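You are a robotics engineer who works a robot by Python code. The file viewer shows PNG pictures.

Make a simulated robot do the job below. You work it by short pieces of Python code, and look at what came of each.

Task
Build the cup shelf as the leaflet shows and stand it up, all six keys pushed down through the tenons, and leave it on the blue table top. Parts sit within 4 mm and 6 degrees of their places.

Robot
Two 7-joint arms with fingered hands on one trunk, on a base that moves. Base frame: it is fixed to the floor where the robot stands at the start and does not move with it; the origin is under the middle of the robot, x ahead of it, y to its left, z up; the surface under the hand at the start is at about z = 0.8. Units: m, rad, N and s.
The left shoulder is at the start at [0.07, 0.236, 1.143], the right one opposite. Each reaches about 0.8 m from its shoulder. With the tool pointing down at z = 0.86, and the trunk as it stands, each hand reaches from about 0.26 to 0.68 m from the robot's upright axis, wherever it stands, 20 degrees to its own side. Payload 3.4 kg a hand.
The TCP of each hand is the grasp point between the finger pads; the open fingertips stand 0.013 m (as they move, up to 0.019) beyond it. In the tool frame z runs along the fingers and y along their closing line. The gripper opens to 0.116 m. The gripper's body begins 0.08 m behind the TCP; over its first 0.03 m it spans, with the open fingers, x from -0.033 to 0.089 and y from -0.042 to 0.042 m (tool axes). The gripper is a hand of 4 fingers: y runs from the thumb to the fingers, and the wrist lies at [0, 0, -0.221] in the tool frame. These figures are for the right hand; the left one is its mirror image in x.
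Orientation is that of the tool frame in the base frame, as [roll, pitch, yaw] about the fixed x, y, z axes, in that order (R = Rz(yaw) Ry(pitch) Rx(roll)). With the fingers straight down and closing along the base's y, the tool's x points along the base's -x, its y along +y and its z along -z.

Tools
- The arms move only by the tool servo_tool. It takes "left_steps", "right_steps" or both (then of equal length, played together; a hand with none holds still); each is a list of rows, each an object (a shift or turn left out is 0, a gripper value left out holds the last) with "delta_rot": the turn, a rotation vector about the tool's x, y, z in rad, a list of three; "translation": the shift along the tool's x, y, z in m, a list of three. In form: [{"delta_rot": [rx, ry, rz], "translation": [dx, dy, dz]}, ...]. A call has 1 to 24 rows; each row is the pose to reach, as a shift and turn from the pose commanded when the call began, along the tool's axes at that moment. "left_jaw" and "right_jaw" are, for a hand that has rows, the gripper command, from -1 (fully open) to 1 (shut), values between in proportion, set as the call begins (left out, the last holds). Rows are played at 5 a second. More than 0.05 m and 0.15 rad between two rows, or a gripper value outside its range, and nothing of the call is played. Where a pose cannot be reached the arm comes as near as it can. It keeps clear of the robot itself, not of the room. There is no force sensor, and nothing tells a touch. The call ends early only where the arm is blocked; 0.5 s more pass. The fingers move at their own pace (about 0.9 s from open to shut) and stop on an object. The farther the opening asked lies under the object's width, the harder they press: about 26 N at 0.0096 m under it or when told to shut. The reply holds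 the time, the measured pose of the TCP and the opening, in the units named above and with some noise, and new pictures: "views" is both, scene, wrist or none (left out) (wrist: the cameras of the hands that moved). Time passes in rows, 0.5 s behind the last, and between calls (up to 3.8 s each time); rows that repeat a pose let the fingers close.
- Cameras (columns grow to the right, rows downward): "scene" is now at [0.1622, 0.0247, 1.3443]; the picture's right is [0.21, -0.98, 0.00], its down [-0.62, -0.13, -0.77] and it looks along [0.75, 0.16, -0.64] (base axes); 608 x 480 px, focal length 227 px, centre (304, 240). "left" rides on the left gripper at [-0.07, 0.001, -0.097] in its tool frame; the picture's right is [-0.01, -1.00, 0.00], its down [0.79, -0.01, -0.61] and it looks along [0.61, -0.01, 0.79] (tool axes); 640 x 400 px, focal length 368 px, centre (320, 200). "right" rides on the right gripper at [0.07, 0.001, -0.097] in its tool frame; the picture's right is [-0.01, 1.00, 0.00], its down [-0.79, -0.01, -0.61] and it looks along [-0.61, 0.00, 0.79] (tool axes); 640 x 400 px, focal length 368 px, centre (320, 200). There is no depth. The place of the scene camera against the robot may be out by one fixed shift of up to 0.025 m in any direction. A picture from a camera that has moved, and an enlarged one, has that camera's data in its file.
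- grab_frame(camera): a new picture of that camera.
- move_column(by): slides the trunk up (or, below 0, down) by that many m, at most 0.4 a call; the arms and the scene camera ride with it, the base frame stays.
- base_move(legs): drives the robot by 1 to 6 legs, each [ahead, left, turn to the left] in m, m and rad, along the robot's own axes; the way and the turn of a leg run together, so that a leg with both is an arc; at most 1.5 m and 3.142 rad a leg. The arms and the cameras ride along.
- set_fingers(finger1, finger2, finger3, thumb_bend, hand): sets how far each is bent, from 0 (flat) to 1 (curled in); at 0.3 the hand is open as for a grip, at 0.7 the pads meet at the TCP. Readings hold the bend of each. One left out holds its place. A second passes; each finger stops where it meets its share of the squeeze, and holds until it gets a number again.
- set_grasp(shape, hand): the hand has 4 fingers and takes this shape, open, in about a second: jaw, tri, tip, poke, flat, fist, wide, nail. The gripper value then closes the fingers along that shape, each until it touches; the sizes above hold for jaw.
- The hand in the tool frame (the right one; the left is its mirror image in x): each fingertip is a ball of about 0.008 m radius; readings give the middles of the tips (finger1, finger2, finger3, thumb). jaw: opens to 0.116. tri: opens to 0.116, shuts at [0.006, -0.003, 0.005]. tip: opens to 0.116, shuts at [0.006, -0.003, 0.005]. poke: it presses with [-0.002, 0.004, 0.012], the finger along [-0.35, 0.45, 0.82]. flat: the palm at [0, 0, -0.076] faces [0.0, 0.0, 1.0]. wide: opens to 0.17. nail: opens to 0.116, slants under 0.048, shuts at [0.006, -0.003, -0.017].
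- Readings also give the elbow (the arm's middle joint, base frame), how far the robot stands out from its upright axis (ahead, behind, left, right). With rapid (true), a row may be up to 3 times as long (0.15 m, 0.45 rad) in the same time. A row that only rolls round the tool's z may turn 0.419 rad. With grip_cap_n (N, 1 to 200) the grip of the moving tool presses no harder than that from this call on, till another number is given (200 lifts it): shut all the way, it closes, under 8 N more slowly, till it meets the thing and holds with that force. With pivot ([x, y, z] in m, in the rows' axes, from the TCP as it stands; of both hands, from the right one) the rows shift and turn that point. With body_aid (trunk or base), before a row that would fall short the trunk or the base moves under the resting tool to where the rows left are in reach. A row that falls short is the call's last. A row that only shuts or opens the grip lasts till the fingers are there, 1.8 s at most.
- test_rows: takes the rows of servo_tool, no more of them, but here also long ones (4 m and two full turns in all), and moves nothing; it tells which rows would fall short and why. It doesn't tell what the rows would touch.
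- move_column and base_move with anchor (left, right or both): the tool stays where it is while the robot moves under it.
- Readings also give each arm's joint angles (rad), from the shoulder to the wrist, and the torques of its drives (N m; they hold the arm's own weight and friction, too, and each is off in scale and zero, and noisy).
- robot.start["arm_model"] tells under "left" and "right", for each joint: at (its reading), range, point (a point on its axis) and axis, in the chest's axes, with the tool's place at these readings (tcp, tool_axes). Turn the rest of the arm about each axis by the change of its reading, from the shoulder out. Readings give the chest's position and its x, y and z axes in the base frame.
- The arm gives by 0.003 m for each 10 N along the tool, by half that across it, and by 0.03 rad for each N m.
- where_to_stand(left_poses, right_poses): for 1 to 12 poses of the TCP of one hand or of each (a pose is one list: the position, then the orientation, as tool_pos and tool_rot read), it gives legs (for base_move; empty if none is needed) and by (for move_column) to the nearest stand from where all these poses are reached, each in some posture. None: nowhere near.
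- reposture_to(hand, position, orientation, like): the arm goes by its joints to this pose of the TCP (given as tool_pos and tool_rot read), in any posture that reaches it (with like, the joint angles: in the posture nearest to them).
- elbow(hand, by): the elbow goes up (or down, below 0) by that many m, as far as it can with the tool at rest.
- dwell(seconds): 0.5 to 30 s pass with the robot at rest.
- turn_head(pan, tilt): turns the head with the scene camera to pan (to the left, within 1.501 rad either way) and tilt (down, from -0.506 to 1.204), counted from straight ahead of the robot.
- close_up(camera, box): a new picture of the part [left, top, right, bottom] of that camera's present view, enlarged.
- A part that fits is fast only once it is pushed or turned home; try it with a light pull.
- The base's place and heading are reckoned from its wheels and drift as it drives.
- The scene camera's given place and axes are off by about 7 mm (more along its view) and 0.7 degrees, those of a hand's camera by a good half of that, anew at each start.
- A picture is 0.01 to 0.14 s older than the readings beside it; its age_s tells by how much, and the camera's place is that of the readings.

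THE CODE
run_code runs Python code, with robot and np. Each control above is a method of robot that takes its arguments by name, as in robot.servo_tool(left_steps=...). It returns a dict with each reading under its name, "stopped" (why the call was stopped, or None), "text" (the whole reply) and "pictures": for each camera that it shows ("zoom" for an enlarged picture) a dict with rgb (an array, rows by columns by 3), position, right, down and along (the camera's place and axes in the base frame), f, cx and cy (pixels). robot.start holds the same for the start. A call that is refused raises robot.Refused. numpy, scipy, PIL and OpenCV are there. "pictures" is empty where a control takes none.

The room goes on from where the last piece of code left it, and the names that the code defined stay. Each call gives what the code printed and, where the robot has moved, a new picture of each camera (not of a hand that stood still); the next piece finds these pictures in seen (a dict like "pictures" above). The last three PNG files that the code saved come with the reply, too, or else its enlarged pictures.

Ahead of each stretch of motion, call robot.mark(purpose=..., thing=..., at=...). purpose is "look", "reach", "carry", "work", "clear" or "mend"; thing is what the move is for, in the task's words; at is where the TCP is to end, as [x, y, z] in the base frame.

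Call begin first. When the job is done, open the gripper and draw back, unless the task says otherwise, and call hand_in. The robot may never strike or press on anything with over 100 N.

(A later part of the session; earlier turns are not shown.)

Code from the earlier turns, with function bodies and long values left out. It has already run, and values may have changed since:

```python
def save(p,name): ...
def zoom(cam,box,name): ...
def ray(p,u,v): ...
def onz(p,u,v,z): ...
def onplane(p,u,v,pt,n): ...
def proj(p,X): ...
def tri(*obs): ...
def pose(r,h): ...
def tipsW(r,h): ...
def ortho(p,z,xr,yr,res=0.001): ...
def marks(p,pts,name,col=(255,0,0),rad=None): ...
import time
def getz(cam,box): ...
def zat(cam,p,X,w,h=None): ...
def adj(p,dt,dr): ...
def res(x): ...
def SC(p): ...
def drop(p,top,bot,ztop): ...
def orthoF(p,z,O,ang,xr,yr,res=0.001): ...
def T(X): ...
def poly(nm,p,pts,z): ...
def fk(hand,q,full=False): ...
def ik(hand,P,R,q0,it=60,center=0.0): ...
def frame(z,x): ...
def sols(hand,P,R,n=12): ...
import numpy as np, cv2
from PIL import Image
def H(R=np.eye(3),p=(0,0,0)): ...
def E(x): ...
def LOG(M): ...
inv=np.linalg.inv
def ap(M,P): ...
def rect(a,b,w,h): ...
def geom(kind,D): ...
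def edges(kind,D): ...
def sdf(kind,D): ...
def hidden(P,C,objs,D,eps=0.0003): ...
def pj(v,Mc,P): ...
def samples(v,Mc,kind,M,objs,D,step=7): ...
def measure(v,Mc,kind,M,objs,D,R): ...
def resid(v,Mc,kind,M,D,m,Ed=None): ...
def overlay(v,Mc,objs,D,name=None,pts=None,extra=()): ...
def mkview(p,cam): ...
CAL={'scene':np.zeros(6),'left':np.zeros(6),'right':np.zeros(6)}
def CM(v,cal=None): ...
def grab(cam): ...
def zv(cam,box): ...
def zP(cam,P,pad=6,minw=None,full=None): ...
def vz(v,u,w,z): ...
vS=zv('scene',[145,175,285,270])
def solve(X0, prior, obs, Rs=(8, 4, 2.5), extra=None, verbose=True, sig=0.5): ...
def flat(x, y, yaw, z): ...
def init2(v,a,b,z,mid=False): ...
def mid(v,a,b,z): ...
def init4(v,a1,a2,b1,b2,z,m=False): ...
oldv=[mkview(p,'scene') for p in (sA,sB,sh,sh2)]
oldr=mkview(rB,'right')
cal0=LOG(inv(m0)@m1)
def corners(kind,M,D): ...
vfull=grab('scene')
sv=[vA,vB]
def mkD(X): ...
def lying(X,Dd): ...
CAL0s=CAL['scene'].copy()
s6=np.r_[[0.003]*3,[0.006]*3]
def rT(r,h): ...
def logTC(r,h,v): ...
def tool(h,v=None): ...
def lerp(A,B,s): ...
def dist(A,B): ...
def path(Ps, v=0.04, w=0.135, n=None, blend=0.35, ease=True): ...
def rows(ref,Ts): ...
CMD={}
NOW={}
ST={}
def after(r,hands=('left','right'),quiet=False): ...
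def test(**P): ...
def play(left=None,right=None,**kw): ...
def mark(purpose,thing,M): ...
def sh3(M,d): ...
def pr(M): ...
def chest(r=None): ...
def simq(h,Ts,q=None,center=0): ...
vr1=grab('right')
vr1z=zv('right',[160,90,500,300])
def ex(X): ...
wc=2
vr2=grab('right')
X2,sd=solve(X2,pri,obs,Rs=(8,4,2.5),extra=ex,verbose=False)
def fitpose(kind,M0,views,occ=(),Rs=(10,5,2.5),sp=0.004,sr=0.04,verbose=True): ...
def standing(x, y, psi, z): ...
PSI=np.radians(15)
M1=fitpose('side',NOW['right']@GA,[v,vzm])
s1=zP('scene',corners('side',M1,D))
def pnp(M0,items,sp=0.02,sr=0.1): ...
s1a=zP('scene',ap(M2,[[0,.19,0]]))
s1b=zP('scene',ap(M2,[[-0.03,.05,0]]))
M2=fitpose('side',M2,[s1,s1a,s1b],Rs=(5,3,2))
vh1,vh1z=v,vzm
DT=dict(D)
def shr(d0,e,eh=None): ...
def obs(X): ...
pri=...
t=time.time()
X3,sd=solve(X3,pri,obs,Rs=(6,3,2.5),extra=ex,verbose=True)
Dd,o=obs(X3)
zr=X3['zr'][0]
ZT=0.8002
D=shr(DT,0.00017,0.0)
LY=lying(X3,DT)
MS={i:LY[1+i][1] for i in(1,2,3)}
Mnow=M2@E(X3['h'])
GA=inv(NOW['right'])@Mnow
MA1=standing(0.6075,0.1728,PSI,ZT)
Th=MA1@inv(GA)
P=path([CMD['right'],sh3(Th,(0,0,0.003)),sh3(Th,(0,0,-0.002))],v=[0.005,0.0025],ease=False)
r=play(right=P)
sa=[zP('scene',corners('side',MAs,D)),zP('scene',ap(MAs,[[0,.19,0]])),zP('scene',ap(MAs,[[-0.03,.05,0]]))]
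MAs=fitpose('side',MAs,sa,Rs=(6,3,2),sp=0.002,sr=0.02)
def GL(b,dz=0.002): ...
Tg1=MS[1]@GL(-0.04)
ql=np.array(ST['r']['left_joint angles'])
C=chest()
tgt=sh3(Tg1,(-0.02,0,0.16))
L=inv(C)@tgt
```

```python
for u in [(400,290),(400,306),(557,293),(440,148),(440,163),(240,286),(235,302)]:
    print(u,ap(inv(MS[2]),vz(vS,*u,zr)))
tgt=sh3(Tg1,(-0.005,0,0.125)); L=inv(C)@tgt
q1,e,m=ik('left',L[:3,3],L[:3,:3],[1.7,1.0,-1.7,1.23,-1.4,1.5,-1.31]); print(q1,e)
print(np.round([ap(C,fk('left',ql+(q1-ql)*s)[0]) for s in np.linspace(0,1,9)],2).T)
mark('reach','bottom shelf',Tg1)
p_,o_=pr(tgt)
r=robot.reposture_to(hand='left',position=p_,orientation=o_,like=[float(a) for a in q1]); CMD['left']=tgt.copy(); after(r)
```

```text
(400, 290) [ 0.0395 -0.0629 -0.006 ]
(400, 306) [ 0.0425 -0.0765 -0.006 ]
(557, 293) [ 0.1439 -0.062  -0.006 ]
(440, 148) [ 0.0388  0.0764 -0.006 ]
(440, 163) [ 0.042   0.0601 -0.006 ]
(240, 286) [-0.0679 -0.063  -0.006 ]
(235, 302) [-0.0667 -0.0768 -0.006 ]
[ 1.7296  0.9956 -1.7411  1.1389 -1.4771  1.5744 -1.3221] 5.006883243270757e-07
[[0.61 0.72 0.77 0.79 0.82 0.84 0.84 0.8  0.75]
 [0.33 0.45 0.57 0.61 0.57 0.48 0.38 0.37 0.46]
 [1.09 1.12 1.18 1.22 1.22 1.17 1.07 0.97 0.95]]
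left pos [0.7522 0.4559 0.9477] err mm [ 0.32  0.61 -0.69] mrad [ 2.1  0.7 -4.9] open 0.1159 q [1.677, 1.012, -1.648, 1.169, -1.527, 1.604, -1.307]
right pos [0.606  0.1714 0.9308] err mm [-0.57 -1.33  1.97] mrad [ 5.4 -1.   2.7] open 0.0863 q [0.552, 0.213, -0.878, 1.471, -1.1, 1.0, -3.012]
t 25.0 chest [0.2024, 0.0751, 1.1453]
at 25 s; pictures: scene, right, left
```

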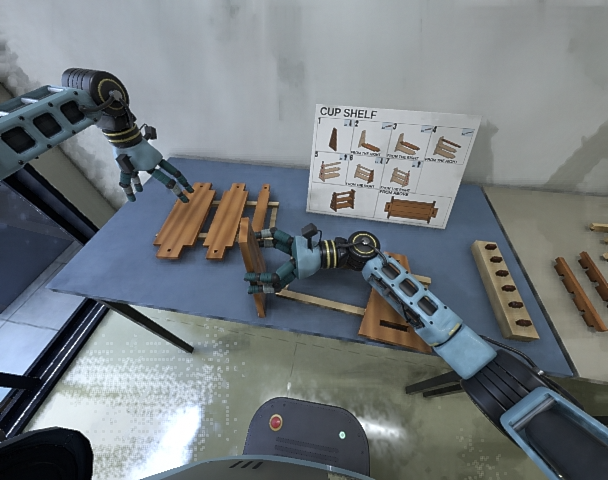

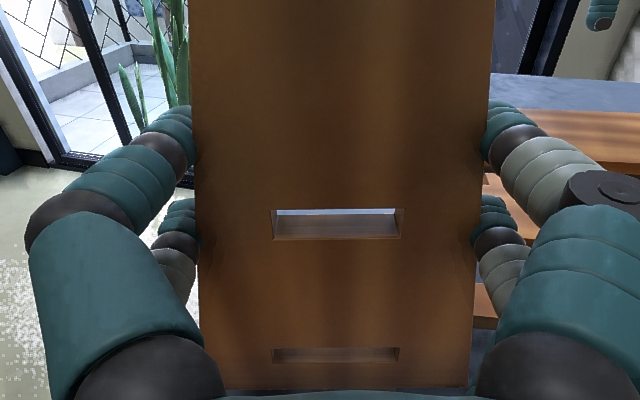

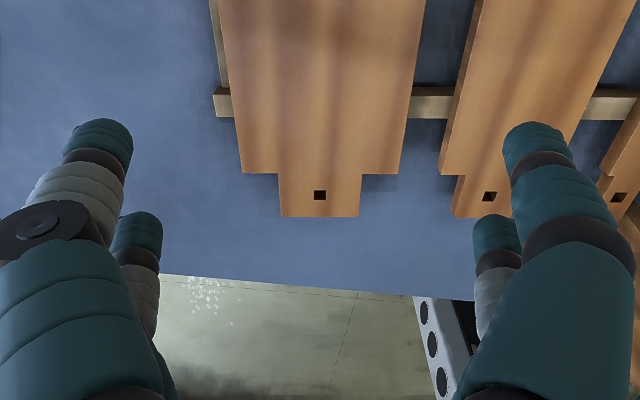

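```python
NOW['left']=tool('left')
vl1=grab('left'); vl1z=zv('left',[200,60,440,225]); vl1y=zv('left',[420,100,640,237])
TL1=ap(NOW['left'],ST['r']['left_fingertips']); print(pj(vl1,CM(vl1),TL1)[0])
tipl=np.array([(101,147),(139,235),(497,237),(536,150)],float)
Ps=[[-.055,-.115,.006],[.055,-.115,.006],[-.03,-.155,.006],[.03,-.155,.006]]; print(pj(vl1,CM(vl1),ap(MS[1],Ps))[0])
us=np.array([(241,173),(399,174),(281,216),(359,217)],float)
def exl(X):
    Mc=vl1['M']@E(X['left']);u,z=pj(vl1,Mc,TL1)
    return np.r_[((u-tipl)*z[:,None]/368/0.0015).ravel(),(pj(vl1,Mc,ap(MS[1],Ps))[0]-us).ravel()/wc]
shl=[('shelf%d'%i,MS[i]) for i in(1,2,3)]
def obl(X): return D,[(v,v['M']@E(X['left']),shl,[('side',MAs)]) for v in (vl1,vl1z,vl1y)]
wc=0.05;XL,sd=solve({'left':np.zeros(6)},{'left':(0,s6)},obl,Rs=(8,),extra=exl,verbose=False)
wc=3;XL,sd=solve(XL,{'left':(0,s6)},obl,Rs=(8,4,2.5),extra=exl);print(XL,sd,exl(XL))
CAL['left']=XL['left'].copy()
overlay(vl1,CM(vl1),shl,D,'a.png',pts=[(t,0.008) for t in TL1]);overlay(vl1z,CM(vl1z),shl,D,'b.png')
hz=zv('scene',[85,95,205,205]);save(hz,'c.png')
print(inv(NOW['left'])@CM(vl1))
```

```text
[[103.7659 127.5057]
 [139.8646 221.6391]
 [497.2196 227.4483]
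 [534.4157 132.1999]]
[[242.8272 169.944 ]
 [400.0121 171.0322]
 [281.8033 214.2467]
 [360.1522 214.7715]]
fit [(0, 'shelf1', 126, 0.11), (0, 'shelf2', 139, 0.11), (0, 'shelf3', 53, 0.25), (1, 'shelf1', 239, 0.26), (1, 'shelf2', 69, 0.28), (2, 'shelf2', 227, 0.38), (2, 'shelf3', 153, 0.51)]
{'left': array([ 0.0017, -0.004 , -0.0017, -0.0065, -0.003 , -0.0003])} {'left': array([0.0001, 0.0003, 0.0001, 0.0009, 0.0005, 0.0002])} [ 0.3989 -1.604   0.0269 -1.3191 -1.3169 -0.3751 -1.7726 -1.3127  0.3672  0.1402 -0.234   0.173  -0.0024  0.3143 -0.0551  0.1668]
[[-0.0098  0.7904  0.6126 -0.0741]
 [-0.9999 -0.0096 -0.0036 -0.0009]
 [ 0.003  -0.6126  0.7904 -0.096 ]
 [ 0.      0.      0.      1.    ]]
at 25 s; pictures: a.png, b.png, c.png
```

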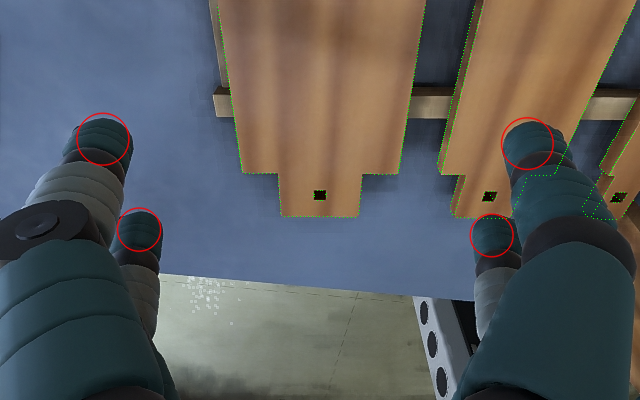

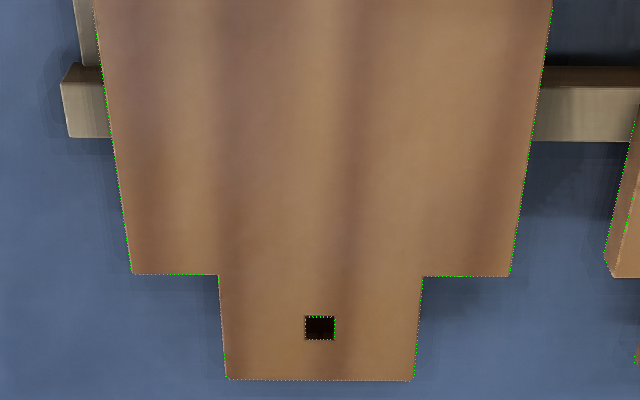

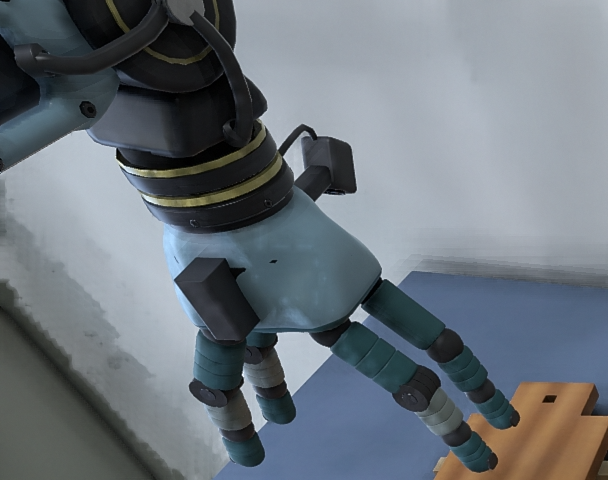

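```python
def vray(v,u,w):
    M=CM(v);d=M[:3,:3]@np.array([(u-v['cx'])/v['f'],(w-v['cy'])/v['f'],1]);return M[:3,3],d/np.linalg.norm(d)
def vpl(v,u,w,M,ax,val):
    o,d=vray(v,u,w);Mi=inv(M);o=ap(Mi,o);d=Mi[:3,:3]@d;return o+d*(val-o[ax])/d[ax]
for hw in (0.008,0.012):
    print([np.round(vpl(hz,*u,NOW['left'],1,y*hw),3) for u,y in [((175,279),1),((212,286),-1),((198,257),1),((227,260),-1),((222,343),1),((259,323),-1)]])
Gc=inv(NOW['left'])@CM(vl1)
for b,tilt in[(-0.036,0),(-0.04,4),(-0.042,6)]:
    G=GL(b)@E([0,0,0,0,np.radians(tilt),0]);Mc=G@Gc
    print(b,tilt,pj(vl1,Mc,np.array([[0,-.155,.006],[0,-.158,.0065],[0,-.165,.0065]]))[0][:,1],ap(G,[[.019,0,.005],[-.019,0,.005]])[:,1:].ravel())
```

```text
[array([ 0.047,  0.008, -0.122]), array([ 0.048, -0.008, -0.12 ]), array([ 0.028,  0.008, -0.122]), array([ 0.032, -0.008, -0.123]), array([ 0.046,  0.008, -0.088]), array([ 0.037, -0.008, -0.093])]
[array([ 0.043,  0.012, -0.12 ]), array([ 0.052, -0.012, -0.123]), array([ 0.024,  0.012, -0.119]), array([ 0.036, -0.012, -0.126]), array([ 0.042,  0.012, -0.086]), array([ 0.041, -0.012, -0.096])]
-0.036 0 [385.7004 389.435  395.6683] [-0.055 -0.003 -0.017 -0.003]
-0.04 4 [366.7041 370.1442 375.7604] [-0.0593 -0.0017 -0.0214 -0.0043]
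-0.042 6 [357.672  360.9769 366.3072] [-0.0614 -0.001  -0.0236 -0.005 ]
at 25 s; pictures: none, as the robot has not moved
```

```python
print([ap(inv(MS[1]),vz(vl1z,*u,zr)) for u in [(90,82),(90,137),(580,86),(580,141)]])
G1=GL(-0.034,0.003)@E([0,0,0,0,np.radians(3),0]); Tg1=MS[1]@G1
CMD['left']=NOW['left'].copy()
P=path([CMD['left'],sh3(Tg1,(0,0,0.03))],v=0.03); print(simq('left',P+[Tg1])[-1])
mark('reach','bottom shelf',Tg1); r=play(left=P)
vl2=grab('left'); M=fitpose('shelf1',MS[1],[vl2,zv('left',[190,200,450,362])],Rs=(6,3,2),sp=0.002,sr=0.005)
print(ap(inv(M)@NOW['left'],r['left_fingertips']))
overlay(vl2,CM(vl2),[('shelf1',M)],D,'a.png');
```

```text
[array([-0.0613, -0.0618, -0.006 ]), array([-0.0637, -0.0775, -0.006 ]), array([ 0.0684, -0.062 , -0.006 ]), array([ 0.0712, -0.0777, -0.006 ])]
[ 1.4305  0.837  -1.6921  0.8713 -1.4892  1.3902 -1.4283  0.      0.6169]
left pos [0.7634 0.4567 0.8529] err mm [ 0.58  0.6  -1.56] mrad [-2.8 -4.9  0.8] open 0.1159 q [1.487, 0.892, -1.669, 0.969, -1.51, 1.452, -1.382]
t 26.6 chest [0.2026, 0.0751, 1.1453]
fit [(0, 'shelf1', 243, 0.2), (1, 'shelf1', 228, 0.2)]
 d [-0.43 -0.11 -0.63 -1.26  1.64 -2.5 ] sd [0.08 0.1  0.11 1.06 1.08 0.7 ]
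[[-0.0658 -0.0151  0.0258]
 [-0.0655 -0.0526  0.0276]
 [ 0.0657 -0.0534  0.0284]
 [ 0.0653 -0.0147  0.0264]]
at 27 s; pictures: scene, left, a.png
```

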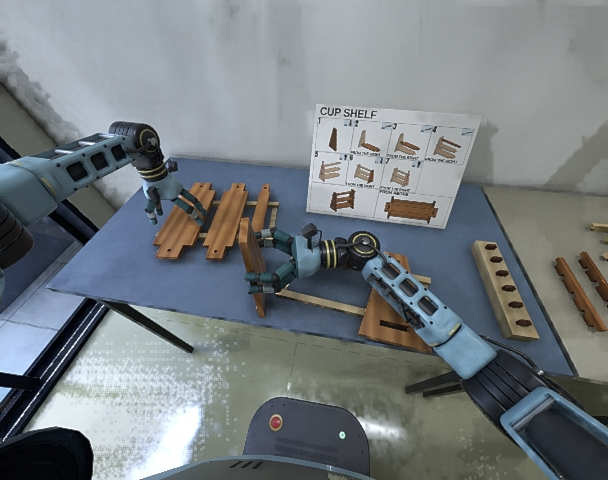

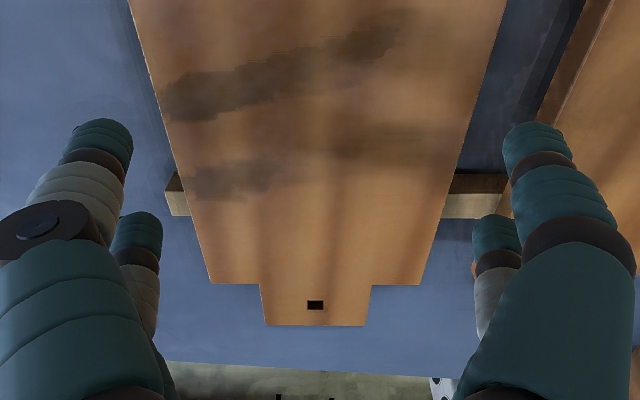

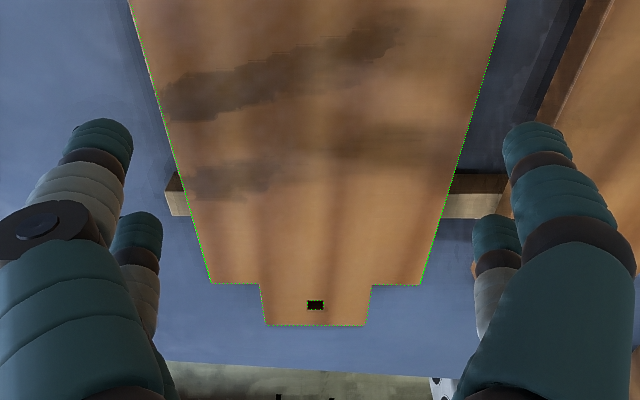

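```python
Tg1=M@G1; CMD['left']=NOW['left'].copy()
r=play(left=path([CMD['left'],Tg1],v=0.011))
r=play(left=[Tg1],left_jaw=1); print(r['left_fingertips'])
def inhand(hand,kind,M0,boxes,**kw):
    v=grab(hand);vs_=[v]+[zv(hand,b) for b in boxes];M=fitpose(kind,M0,vs_,**kw);NOW[hand]=tool(hand,v)
    overlay(v,CM(v),[(kind,M)],D,'a.png');return inv(NOW[hand])@M
G=inhand('left','shelf1',M,[[190,238,450,400]],Rs=(8,4,2),sp=0.002,sr=0.02); print(G)
def seat(i,gap=0.0,side=None):  # shelf pose in side A (shelf comes from the side's -c face); gap: shoulder to face
    return (MAs if side is None else side)@H(np.array([[1,0,0],[0,0,-1.],[0,1,0]]).T,(0,DT['z%d'%i],-0.007-0.115-gap))
print(seat(1))
Tpre=seat(1,0.04+0.012)@inv(G)
k1=sh3(CMD['left'],(-0.003,0,0.035)); k2=lerp(k1,Tpre,0.55);k2[:3,3]=[0.645,0.42,0.885]
k3=sh3(seat(1,0.04+0.045)@inv(G),(0,0,0.028))
P=path([CMD['left'],k1,k2,k3,Tpre],v=[0.018,0.04,0.04,0.018],w=0.135)
for Mx,q in zip(P,simq('left',P)):
    c=corners('shelf1',Mx@G,DT);l=ap(inv(MAs),c); print(round(c[:,2].min(),3),round(-l[:,2].max()-0.007,3),np.round(q,2))
test(left=P);
```

```text
left pos [0.7625 0.4546 0.8248] err mm [-0.12 -1.99  0.99] mrad [1.7 4.6 3.5] open 0.1159 q [1.47, 0.857, -1.744, 0.923, -1.468, 1.389, -1.396]
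t 28.0 chest [0.203, 0.0761, 1.1426]
left pos [0.7628 0.4538 0.8252] err mm [ 0.17 -2.8   1.31] mrad [2.4 7.2 4.7] open 0.1079 q [1.47, 0.857, -1.744, 0.922, -1.468, 1.391, -1.396]
t 29.1 chest [0.203, 0.0759, 1.1426]
[[-0.0187, 0.0614, 0.0047], [0.0193, 0.0612, 0.0043], [0.0191, -0.0598, 0.0053], [-0.0187, -0.0604, 0.0049]]
fit [(0, 'shelf1', 246, 0.17), (1, 'shelf1', 165, 0.11)]
 d [ 2.67  0.32  0.43 -0.71 -0.77  5.47] sd [0.07 0.09 0.08 0.73 0.8  0.56]
[[-0.0006 -0.9983  0.0584 -0.0347]
 [-1.      0.0008  0.004  -0.    ]
 [-0.0041 -0.0584 -0.9983  0.0018]
 [ 0.      0.      0.      1.    ]]
[[ 0.965  -0.2621 -0.0036  0.5745]
 [ 0.2621  0.965  -0.004   0.2907]
 [ 0.0046  0.0029  1.      0.8341]
 [ 0.      0.      0.      1.    ]]
0.823 0.151 [ 1.48  0.86 -1.74  0.91 -1.46  1.4  -1.42  0.    0.61]
0.839 0.151 [ 1.51  0.88 -1.74  0.95 -1.47  1.43 -1.4   0.    0.58]
0.85 0.16 [ 1.54  0.93 -1.74  1.03 -1.47  1.45 -1.3   0.    0.56]
0.854 0.166 [ 1.56  1.   -1.74  1.16 -1.48  1.45 -1.12  0.    0.56]
0.857 0.156 [ 1.57  1.07 -1.75  1.28 -1.49  1.45 -0.94  0.    0.56]
0.861 0.147 [ 1.58  1.14 -1.75  1.39 -1.5   1.45 -0.77  0.    0.56]
0.864 0.139 [ 1.6   1.2  -1.75  1.49 -1.5   1.45 -0.61  0.    0.56]
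0.868 0.133 [ 1.61  1.26 -1.75  1.58 -1.51  1.45 -0.44  0.    0.55]
0.87 0.12 [ 1.62  1.32 -1.75  1.67 -1.52  1.45 -0.28  0.    0.55]
0.871 0.108 [ 1.62  1.37 -1.75  1.76 -1.53  1.45 -0.11  0.    0.56]
0.87 0.094 [ 1.62  1.41 -1.75  1.85 -1.54  1.44  0.06  0.    0.57]
0.868 0.081 [ 1.62  1.45 -1.76  1.94 -1.56  1.43  0.24  0.    0.58]
0.865 0.069 [ 1.61  1.48 -1.76  2.02 -1.58  1.41  0.42  0.    0.49]
0.862 0.059 [ 1.61  1.51 -1.77  2.1  -1.61  1.4   0.61  0.    0.41]
0.858 0.051 [ 1.6   1.53 -1.78  2.18 -1.64  1.38  0.79  0.    0.33]
0.853 0.042 [ 1.58  1.53 -1.79  2.24 -1.67  1.36  0.94  0.    0.28]
0.843 0.03 [ 1.57  1.49 -1.81  2.24 -1.69  1.33  1.01  0.    0.27]
0.832 0.017 [ 1.55  1.44 -1.83  2.23 -1.72  1.3   1.05  0.    0.28]
0.828 0.012 [ 1.54  1.42 -1.83  2.23 -1.73  1.29  1.07  0.    0.29]
every row is in reach
left fingertips at the last pose, as now bent (base frame): [[0.39, 0.445, 0.835], [0.411, 0.413, 0.837], [0.512, 0.479, 0.837], [0.492, 0.511, 0.835]]
at 29 s; pictures: scene, left, a.png
```

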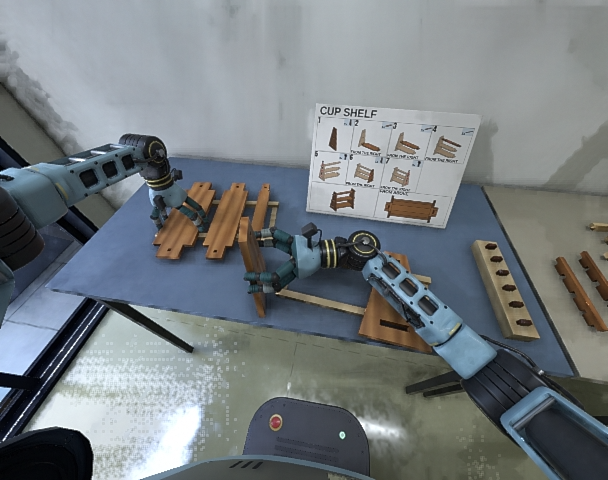

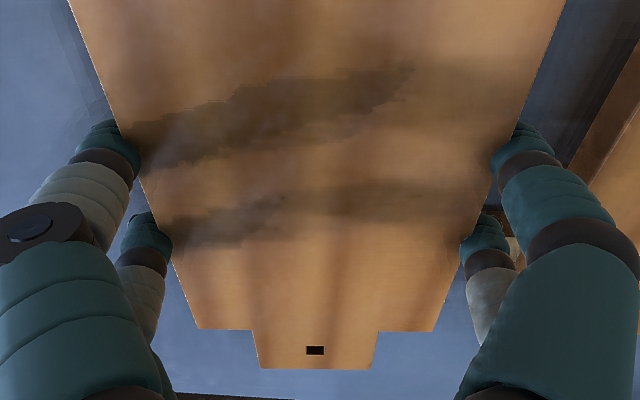

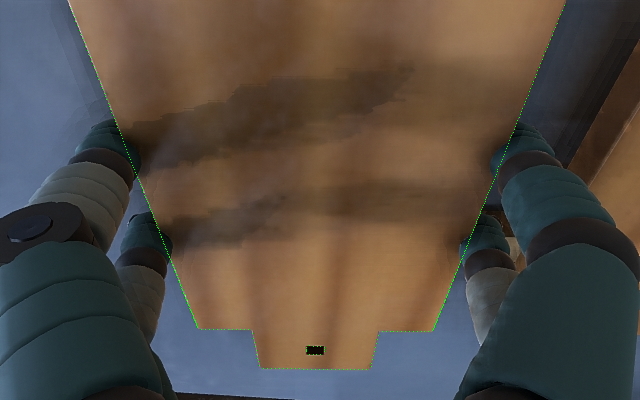

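```python
vf=grab('scene');print(vf['M'][:3,3],vfull['M'][:3,3],LOG(inv(vfull['M'])@vf['M'])*1000)
for i in(1,2):
    vv=[zP('scene',ap(MS[i],[[0,s_*0.12,0]]),full=vf) for s_ in(-1,1)]
    Mx=fitpose('shelf%d'%i,MS[i],vv,Rs=(8,4,2),sp=[.004,.004,.0003],sr=[.001,.001,.02])
print(tool('left')[:3,3],ST['r']['chest axes'],ST['r']['robot x, y, heading'])
vv=zP('scene',ap(MS[1],[[0,-0.06,0]]),full=vf)
overlay(vv,CM(vv),shl,D,'a.png',pts=[(t,0.008) for t in ap(tool('left'),ST['r']['left_fingertips'])]);
```

```text
[0.3615 0.0287 1.3222] [0.3622 0.0289 1.3226] [ 0.083   0.8101 -0.1301  0.3508  0.0035  0.1275]
fit [(0, 'shelf1', 173, 0.16), (1, 'shelf1', 118, 0.13)]
 d [ 0.27  0.13 -0.26  0.55 -0.17  2.15] sd [0.16 0.2  0.21 0.54 0.74 0.48]
fit [(0, 'shelf2', 180, 0.12), (1, 'shelf2', 149, 0.11)]
 d [ 0.06 -0.18  0.07  0.06  0.24  0.03] sd [0.11 0.2  0.22 0.58 0.88 0.4 ]
[0.7628 0.4538 0.8252] [[0.9491, 0.3151, -0.0023], [-0.3151, 0.9491, -0.001], [0.0019, 0.0017, 1.0]] [0.2016, 0.0745, 0.321]
at 29 s; pictures: a.png
```

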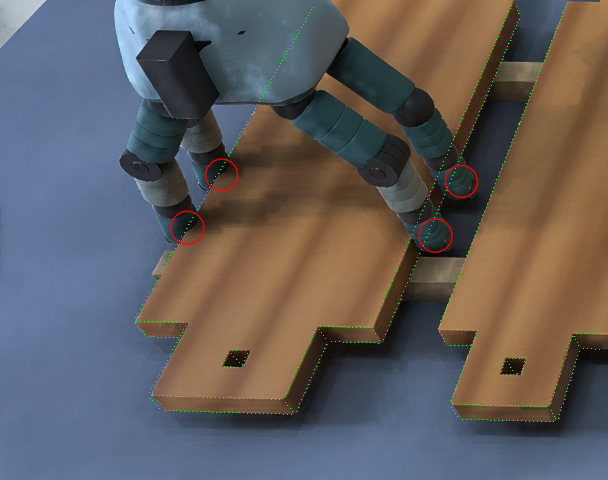

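```python
mark('carry','bottom shelf',seat(1)@inv(G)); r=play(left=P)
```

```text
left pos [0.5704 0.3058 0.8427] err mm [ 0.53 -1.76  4.67] mrad [-0.6  3.1 -0.3] open 0.1075 q [1.48, 1.417, -1.763, 2.238, -1.731, 1.309, 1.087]
t 33.5 chest [0.202, 0.0769, 1.1463]
at 33 s; pictures: scene, right, left
```

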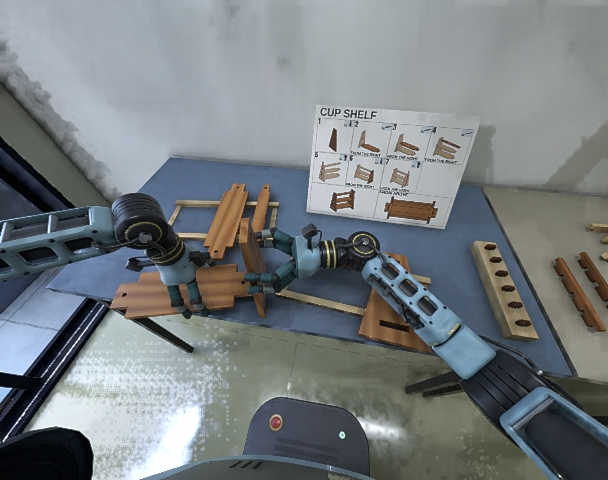

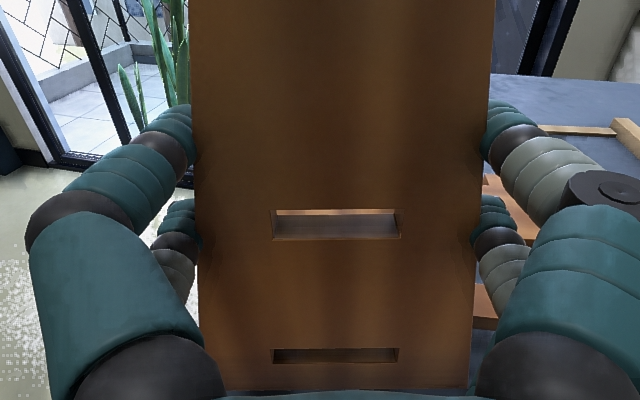

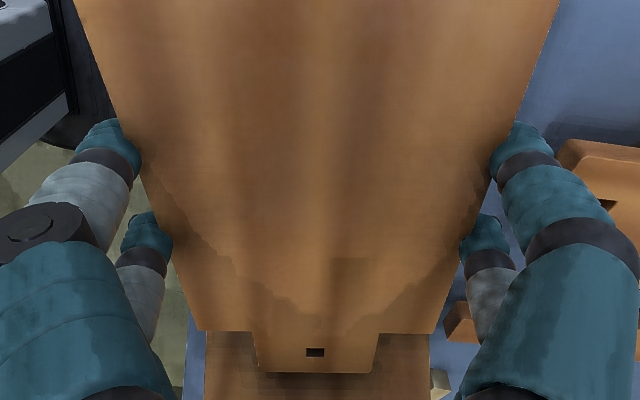

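```python
lib4=r'''
def survey(objs,views,sig=None,fixed=(),Rs=(8,4,2),cams=None,extra=None,verbose=False,camsig=(0.0015,0.004)):
    # objs: dict name->(kind,M); each wrist camera gets a free offset
    X0={n:np.zeros(6) for n in objs};sig=sig or {}
    pri={n:(0,np.r_[np.broadcast_to(sig.get(n,(0.003,0.02))[0],3),np.broadcast_to(sig.get(n,(0.003,0.02))[1],3)]) for n in objs}
    for c in set(v['cam'] for v in views)-{'scene'}:
        X0[c]=np.array((cams or {}).get(c,np.zeros(6)));pri[c]=(0,np.r_[[camsig[0]]*3,[camsig[1]]*3])
    def MC(X,v): return CM(v) if v['cam']=='scene' else CM(v)@E(X[v['cam']])
    def OB(X): return {n:(k,M@E(X[n])) for n,(k,M) in objs.items()}
    def ob(X):
        o=OB(X);return D,[(v,MC(X,v),[o[n] for n in o if n in v.get('only',o)],[o[n] for n in o if n not in v.get('only',o)]+list(fixed)) for v in views]
    X,sd=solve(X0,pri,ob,Rs=Rs,verbose=verbose,extra=(lambda X:extra(OB(X))) if extra else None)
    for n in X: print(' ',n,np.round(X[n]*1000,2),'sd',np.round(sd[n]*1000,2))
    o=OB(X)
    def show(i,name,**kw): overlay(views[i],MC(X,views[i]),list(o.values()),D,name,extra=fixed,**kw)
    return {n:o[n][1] for n in o},X,show
def rel(i,Ms,Mside,end=-1):
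    # tenon tip centre and angles in the seated shelf's axes: across, along(+ = out), up
    R_=inv(seat(i,0.04,Mside))@Ms;tip=ap(R_,[0,-.155,0])-np.array([0,-.155,0])
    print('tip across/gap/up mm',np.round(tip*1000,2),'pitch(+far end up)/roll/yaw mrad',np.round(LOG(R_)[3:]*1000,1));return tip,LOG(R_)[3:]
def mosaic(ims,name,cols=2):
    ims=[np.asarray(i).astype(np.uint8) for i in ims];hh=max(i.shape[0] for i in ims);ww=max(i.shape[1] for i in ims);rw=-(-len(ims)//cols)
    o=np.zeros((rw*hh,cols*ww,3),np.uint8)
    for k,i in enumerate(ims): o[k//cols*hh:k//cols*hh+i.shape[0],k%cols*ww:k%cols*ww+i.shape[1]]=i
    Image.fromarray(o).save(name)
'''
open('mot.py','a').write(lib4); exec(lib4)
NOW['left']=tool('left');print(NOW['left'][:3,3],CMD['left'][:3,3],tool('right')[:3,3])
Ms=NOW['left']@G; vf=grab('scene')
vw=[zP('scene',ap(MAs,[[0,.19,0]]),full=vf),zP('scene',ap(Ms,[[-0.01,-.13,0]]),full=vf),zP('scene',ap(Ms,[[0,.11,0]]),full=vf),grab('left'),zv('left',[185,240,441,400])]
vw[0]['only']=['A']
O,X,show=survey({'A':('side',MAs),'S':('shelf1',Ms)},vw,sig={'A':(0.001,0.005)},Rs=(10,6,3,2))
rel(1,O['S'],O['A']); show(1,'a.png');show(2,'b.png');show(4,'c.png')
```

```text
[0.5704 0.3058 0.8427] [0.5699 0.3076 0.838 ] [0.606  0.1719 0.9297]
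  A [ 0.34 -0.54  0.04 -3.96 -0.36 -1.75] sd [0.12 0.23 0.05 0.29 0.65 0.62]
  S [ -1.11   1.01  -3.05 -22.78  -3.56   2.77] sd [0.08 0.07 0.14 0.58 0.96 0.33]
  left [-0.86 -1.76  0.26 -0.7   1.28 -0.79] sd [0.18 0.18 0.12 0.91 0.98 0.76]
tip across/gap/up mm [-1.09 11.11  5.74] pitch(+far end up)/roll/yaw mrad [-18.6  -2.1   2.8]
at 33 s; pictures: a.png, b.png, c.png
```

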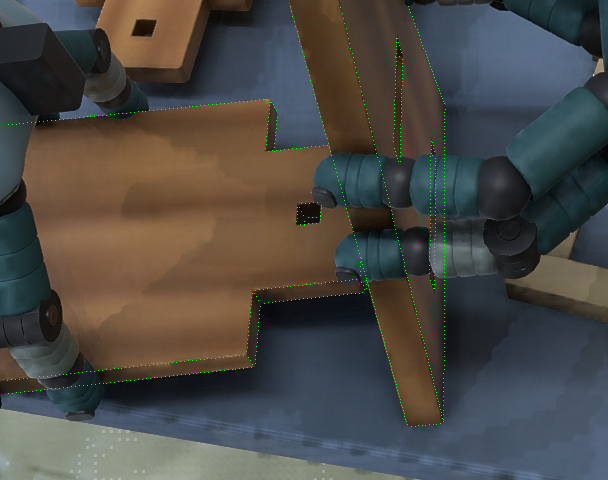

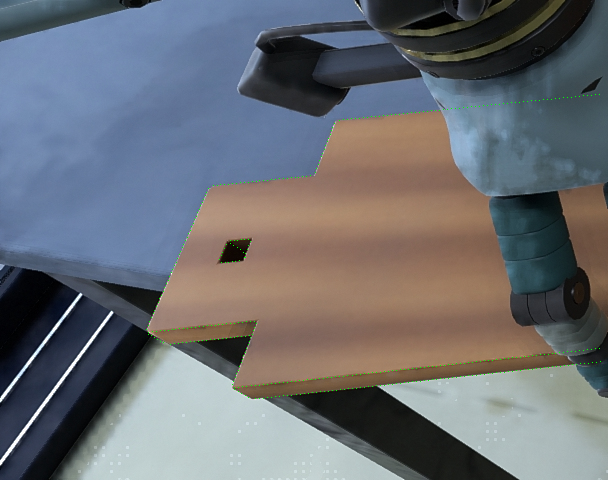

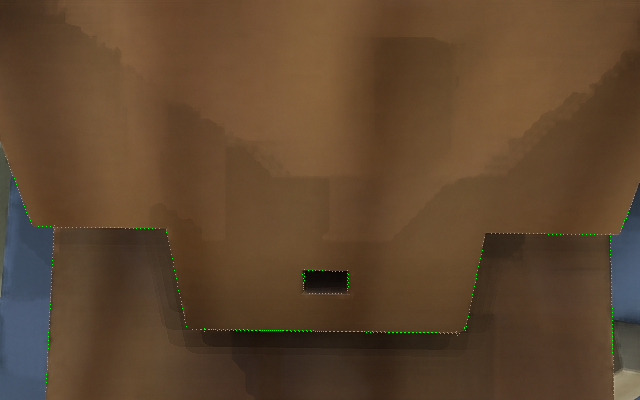

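```python
def correct(hand,Mnow,Mwant): return Mwant@inv(Mnow)@CMD[hand]
MAs=O['A']; G=inv(NOW['left'])@O['S']
Tn=correct('left',O['S'],seat(1,0.04+0.003))
r=play(left=path([CMD['left'],Tn],v=0.004,ease=False))
```

```text
left pos [0.5737 0.2981 0.8377] err mm [ 0.36 -1.96  3.23] mrad [0.2 0.1 4.3] open 0.1075 q [1.471, 1.368, -1.766, 2.227, -1.752, 1.318, 1.131]
t 34.7 chest [0.2021, 0.0769, 1.1462]
at 35 s; pictures: scene, left
```

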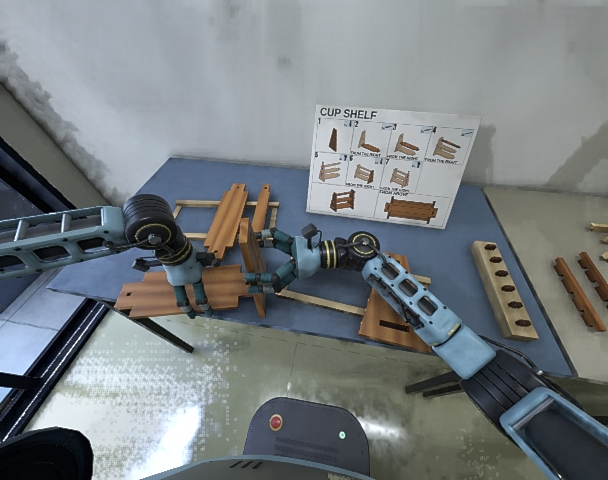

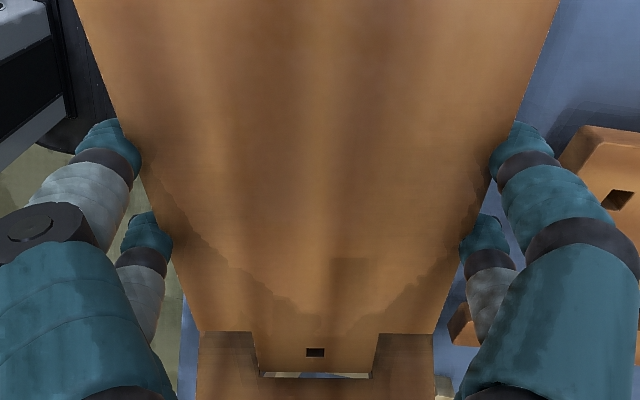

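```python
def look_shelf(i,Rs=(6,3,2),lbox=(235,294,405,400),others=()):
    global O,X,show,vw,MAs,G
    NOW['left']=tool('left');Ms=NOW['left']@G; vf=grab('scene')
    vw=[zP('scene',ap(MAs,[[0,.19,0]]),full=vf),zP('scene',ap(Ms,[[-0.01,-.13,0]]),full=vf),zP('scene',ap(Ms,[[0,.11,0]]),full=vf),grab('left'),zv('left',[185,240,441,400]),zv('left',list(lbox))]
    O,X,show=survey({'A':('side',MAs),'S':('shelf%d'%i,Ms)},vw,sig={'A':(0.001,0.005)},Rs=Rs,cams={'left':X.get('left',np.zeros(6))},fixed=others)
    MAs=O['A'];G=inv(NOW['left'])@O['S']
    out=rel(i,O['S'],O['A']); show(1,'a.png');show(5,'b.png');save(vw[5],'c.png');return out
look_shelf(1);
```

```text
A [ 0.04  0.02  0.05 -0.15  0.72 -0.23] sd [0.11 0.21 0.05 0.29 0.63 0.57]
  S [-0.15 -0.19  0.33  0.28  2.14 -1.56] sd [0.07 0.06 0.13 0.59 0.86 0.34]
  left [-0.99 -1.3   0.19 -0.66 -1.15 -0.95] sd [0.16 0.14 0.11 0.78 0.86 0.66]
tip across/gap/up mm [-0.09  2.8  -1.14] pitch(+far end up)/roll/yaw mrad [ 0.4 -1.2  2.2]
at 35 s; pictures: a.png, b.png, c.png
```

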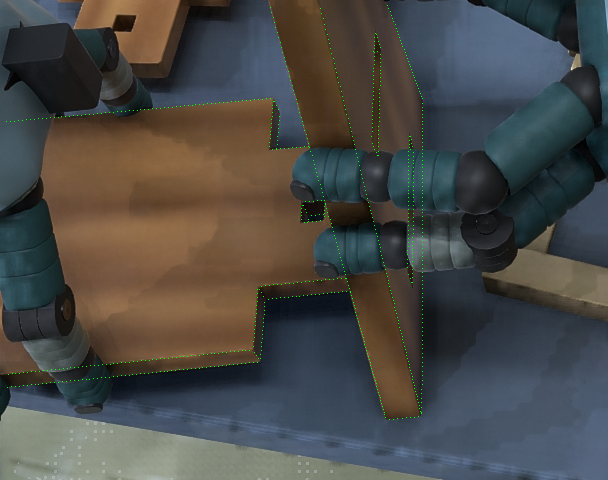

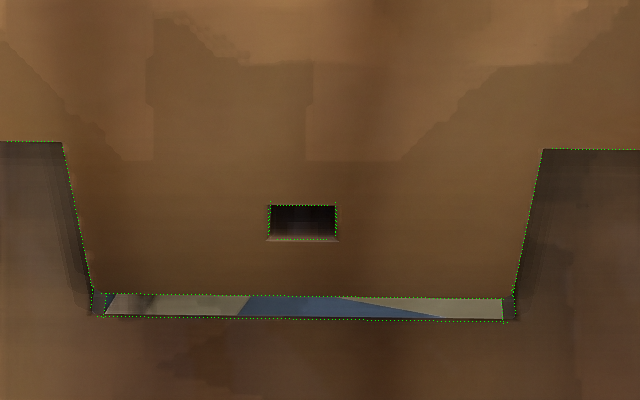

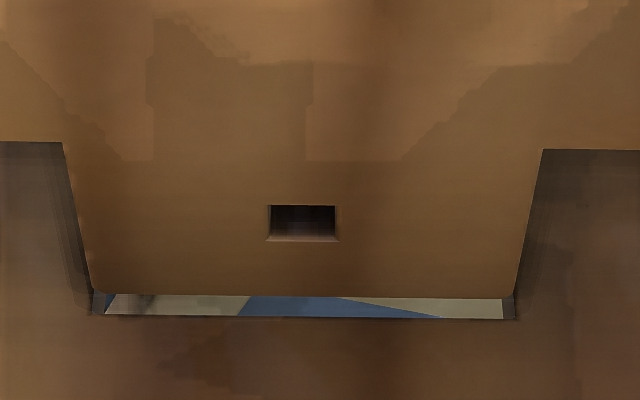

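```python
S_=O['S']
P=[correct('left',S_,seat(1,0.04+g)) for g in (0.002,0.0005,-0.002,-0.006)]
r=play(left=P); print(NOW['right'][:3,3])
```

```text
left pos [0.5747 0.2892 0.8386] err mm [-1.32 -2.56  3.04] mrad [-0.3 -0.3  5.2] open 0.1075 q [1.47, 1.339, -1.761, 2.225, -1.752, 1.323, 1.157]
t 36.1 chest [0.2021, 0.0769, 1.1462]
[0.6059 0.1722 0.9296]
at 36 s; pictures: scene, left
```

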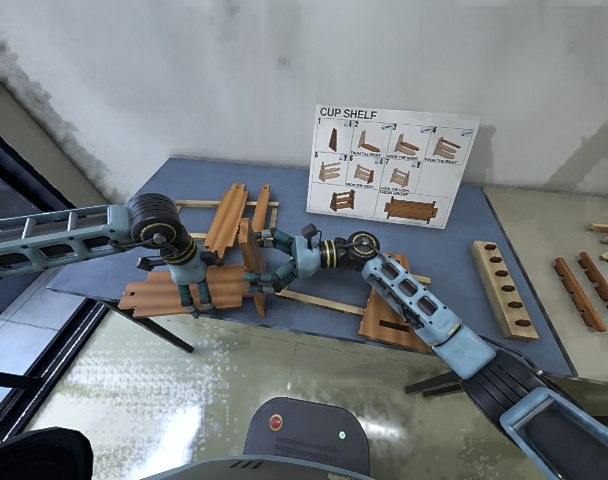

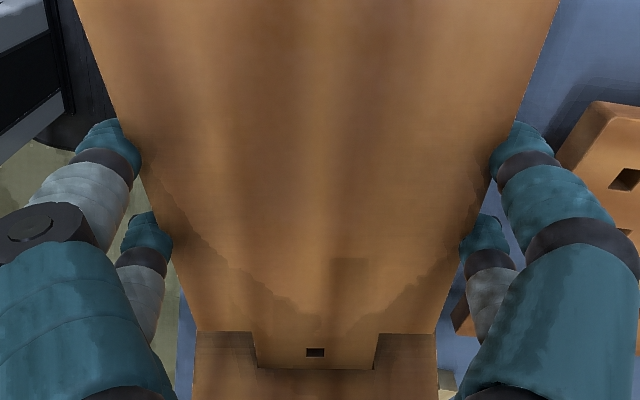

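```python
look_shelf(1);
```

```text
A [ 0.16 -0.32 -0.13  0.14 -1.34 -0.66] sd [0.11 0.23 0.05 0.29 0.64 0.65]
  S [ 1.38  0.45 -0.08  0.5  -1.98  0.75] sd [0.08 0.06 0.14 0.65 0.87 0.37]
  left [ 0.3  -1.86  0.03 -0.96  1.3  -0.75] sd [0.16 0.17 0.12 0.93 0.9  0.67]
tip across/gap/up mm [-0.35 -5.81  0.03] pitch(+far end up)/roll/yaw mrad [-0.2 -2.9  3.1]
at 36 s; pictures: a.png, b.png, c.png
```

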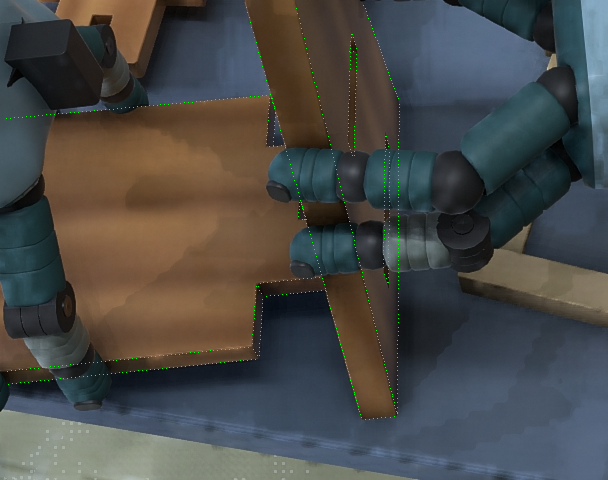

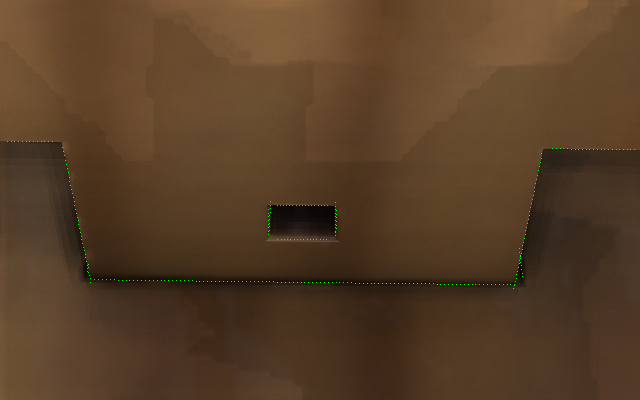

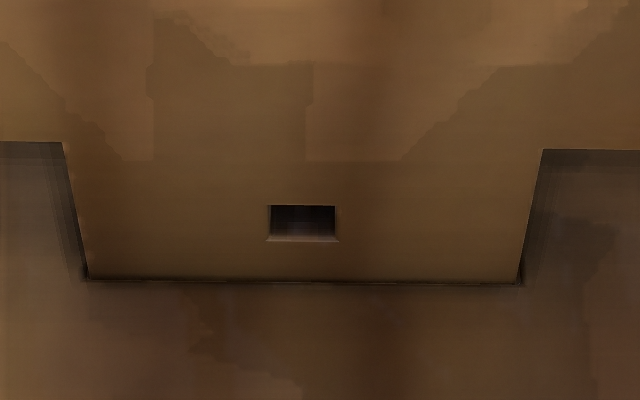

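```python
S_=O['S']; mark('work','bottom shelf',seat(1)@inv(G))
P=[correct('left',S_,seat(1,g)) for g in (0.028,0.019,0.011,0.005,0.0015,-0.001)]
r=play(left=P); print(NOW['right'][:3,3])
```

```text
left pos [0.5854 0.2574 0.8389] err mm [-0.53 -0.55  3.29] mrad [-2.   5.   4.2] open 0.1075 q [1.536, 1.208, -1.815, 2.197, -1.726, 1.323, 1.251]
t 37.9 chest [0.203, 0.0766, 1.1425]
[0.6059 0.1721 0.9296]
at 38 s; pictures: scene, right, left
```

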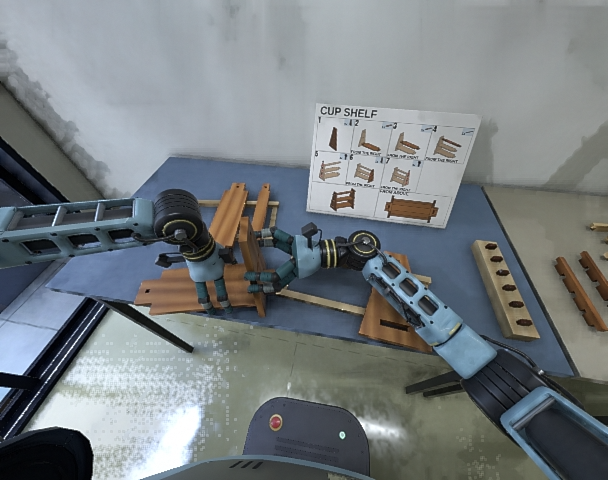

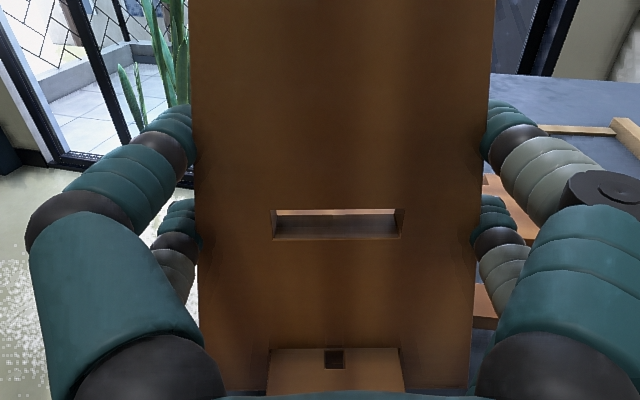

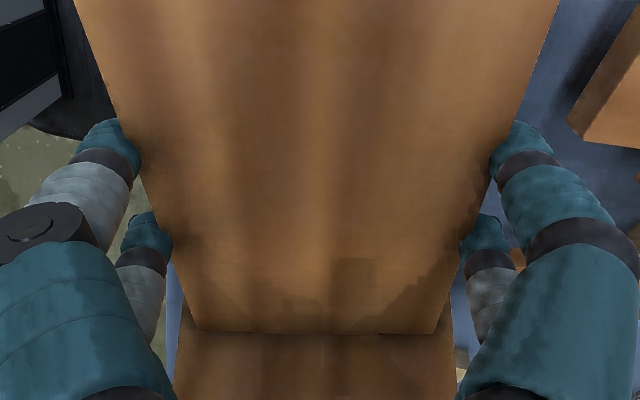

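```python
look_shelf(1,lbox=(180,240,436,400)); print(MAs)
```

```text
A [-0.05  0.17  0.12 -0.17 -1.08  0.73] sd [0.12 0.23 0.05 0.31 0.63 0.62]
  S [-1.51 -0.75 -0.16  0.4   1.   -0.84] sd [0.09 0.09 0.15 0.93 1.03 0.52]
  left [-1.14 -0.92  0.67  1.34 -0.92 -0.1 ] sd [0.17 0.23 0.13 1.26 1.04 0.83]
tip across/gap/up mm [ -0.4  -39.91  -0.11] pitch(+far end up)/roll/yaw mrad [ 0.3  7.3 -0.8]
[[ 0.9656 -0.0029  0.2601  0.6071]
 [ 0.2601  0.0005 -0.9656  0.1732]
 [ 0.0027  1.      0.0013  0.7991]
 [ 0.      0.      0.      1.    ]]
at 38 s; pictures: a.png, b.png, c.png
```

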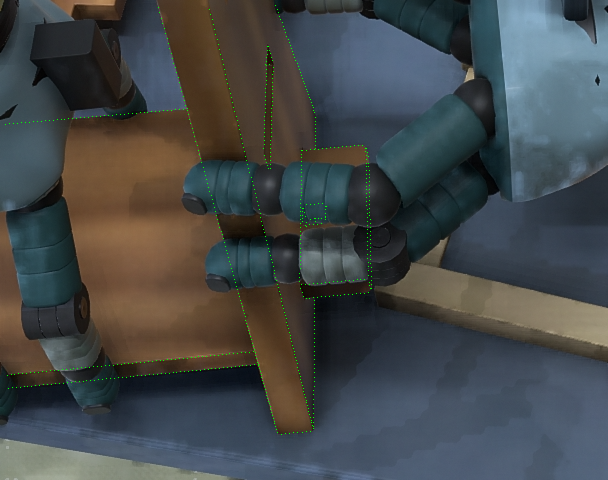

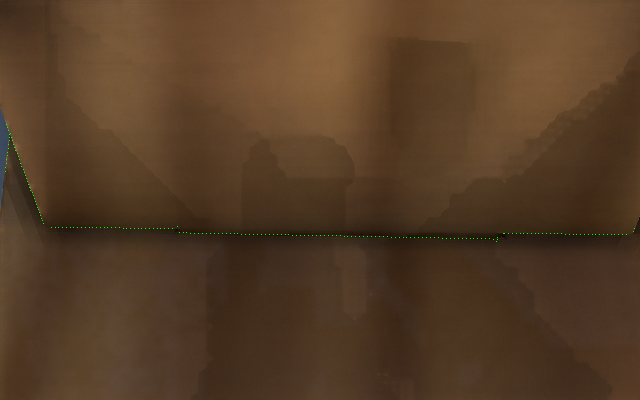

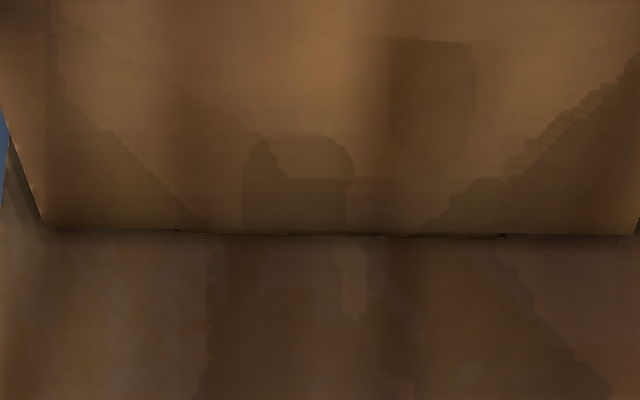

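```python
def droop(i,a,gap=0.0,side=None):
    return seat(i,gap,side)@H(p=(0,-0.115,-0.0065))@E([0,0,0,-a,0,0])@H(p=(0,0.115,0.006))
S_=O['S']
P=[correct('left',S_,droop(1,a)) for a in (0.015,0.035,0.05)]
r=play(left=P)
```

```text
left pos [0.5861 0.2571 0.834 ] err mm [-0.07 -1.18  2.76] mrad [1.7 7.  1.5] open 0.1075 q [1.518, 1.244, -1.813, 2.203, -1.728, 1.269, 1.22]
t 39.1 chest [0.2029, 0.0766, 1.1424]
at 39 s; pictures: scene, left
```

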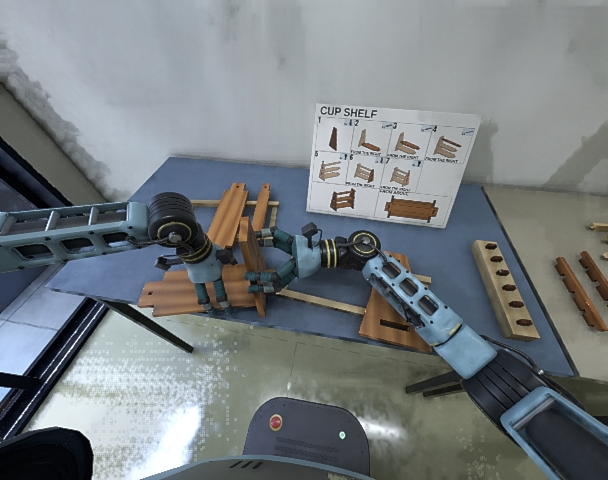

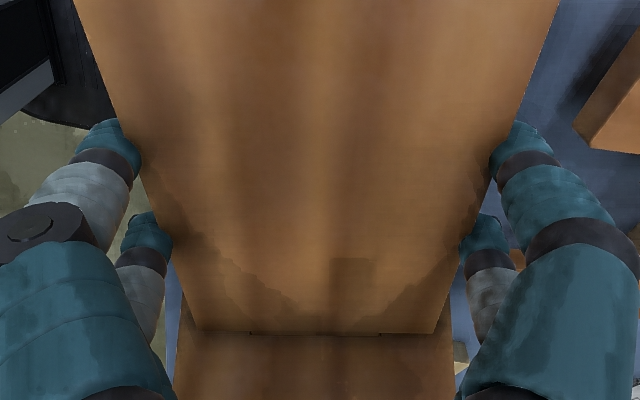

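```python
look_shelf(1,lbox=(180,240,436,400)); print(MAs)
```

```text
A [ 0.17 -0.01  0.32 -0.49  0.33 -0.32] sd [0.12 0.23 0.05 0.33 0.66 0.63]
  S [-0.01  0.67  0.75  1.79 -0.66  0.78] sd [0.08 0.09 0.15 0.89 1.   0.51]
  left [-1.27 -0.91 -0.26  1.14  0.78 -1.1 ] sd [0.17 0.23 0.12 1.24 1.   0.82]
tip across/gap/up mm [ -0.08 -39.54   0.89] pitch(+far end up)/roll/yaw mrad [-43.6  -0.1  -2. ]
[[ 0.9655 -0.0027  0.2604  0.6073]
 [ 0.2604  0.0011 -0.9655  0.1729]
 [ 0.0023  1.      0.0018  0.7991]
 [ 0.      0.      0.      1.    ]]
at 39 s; pictures: a.png, b.png, c.png
```

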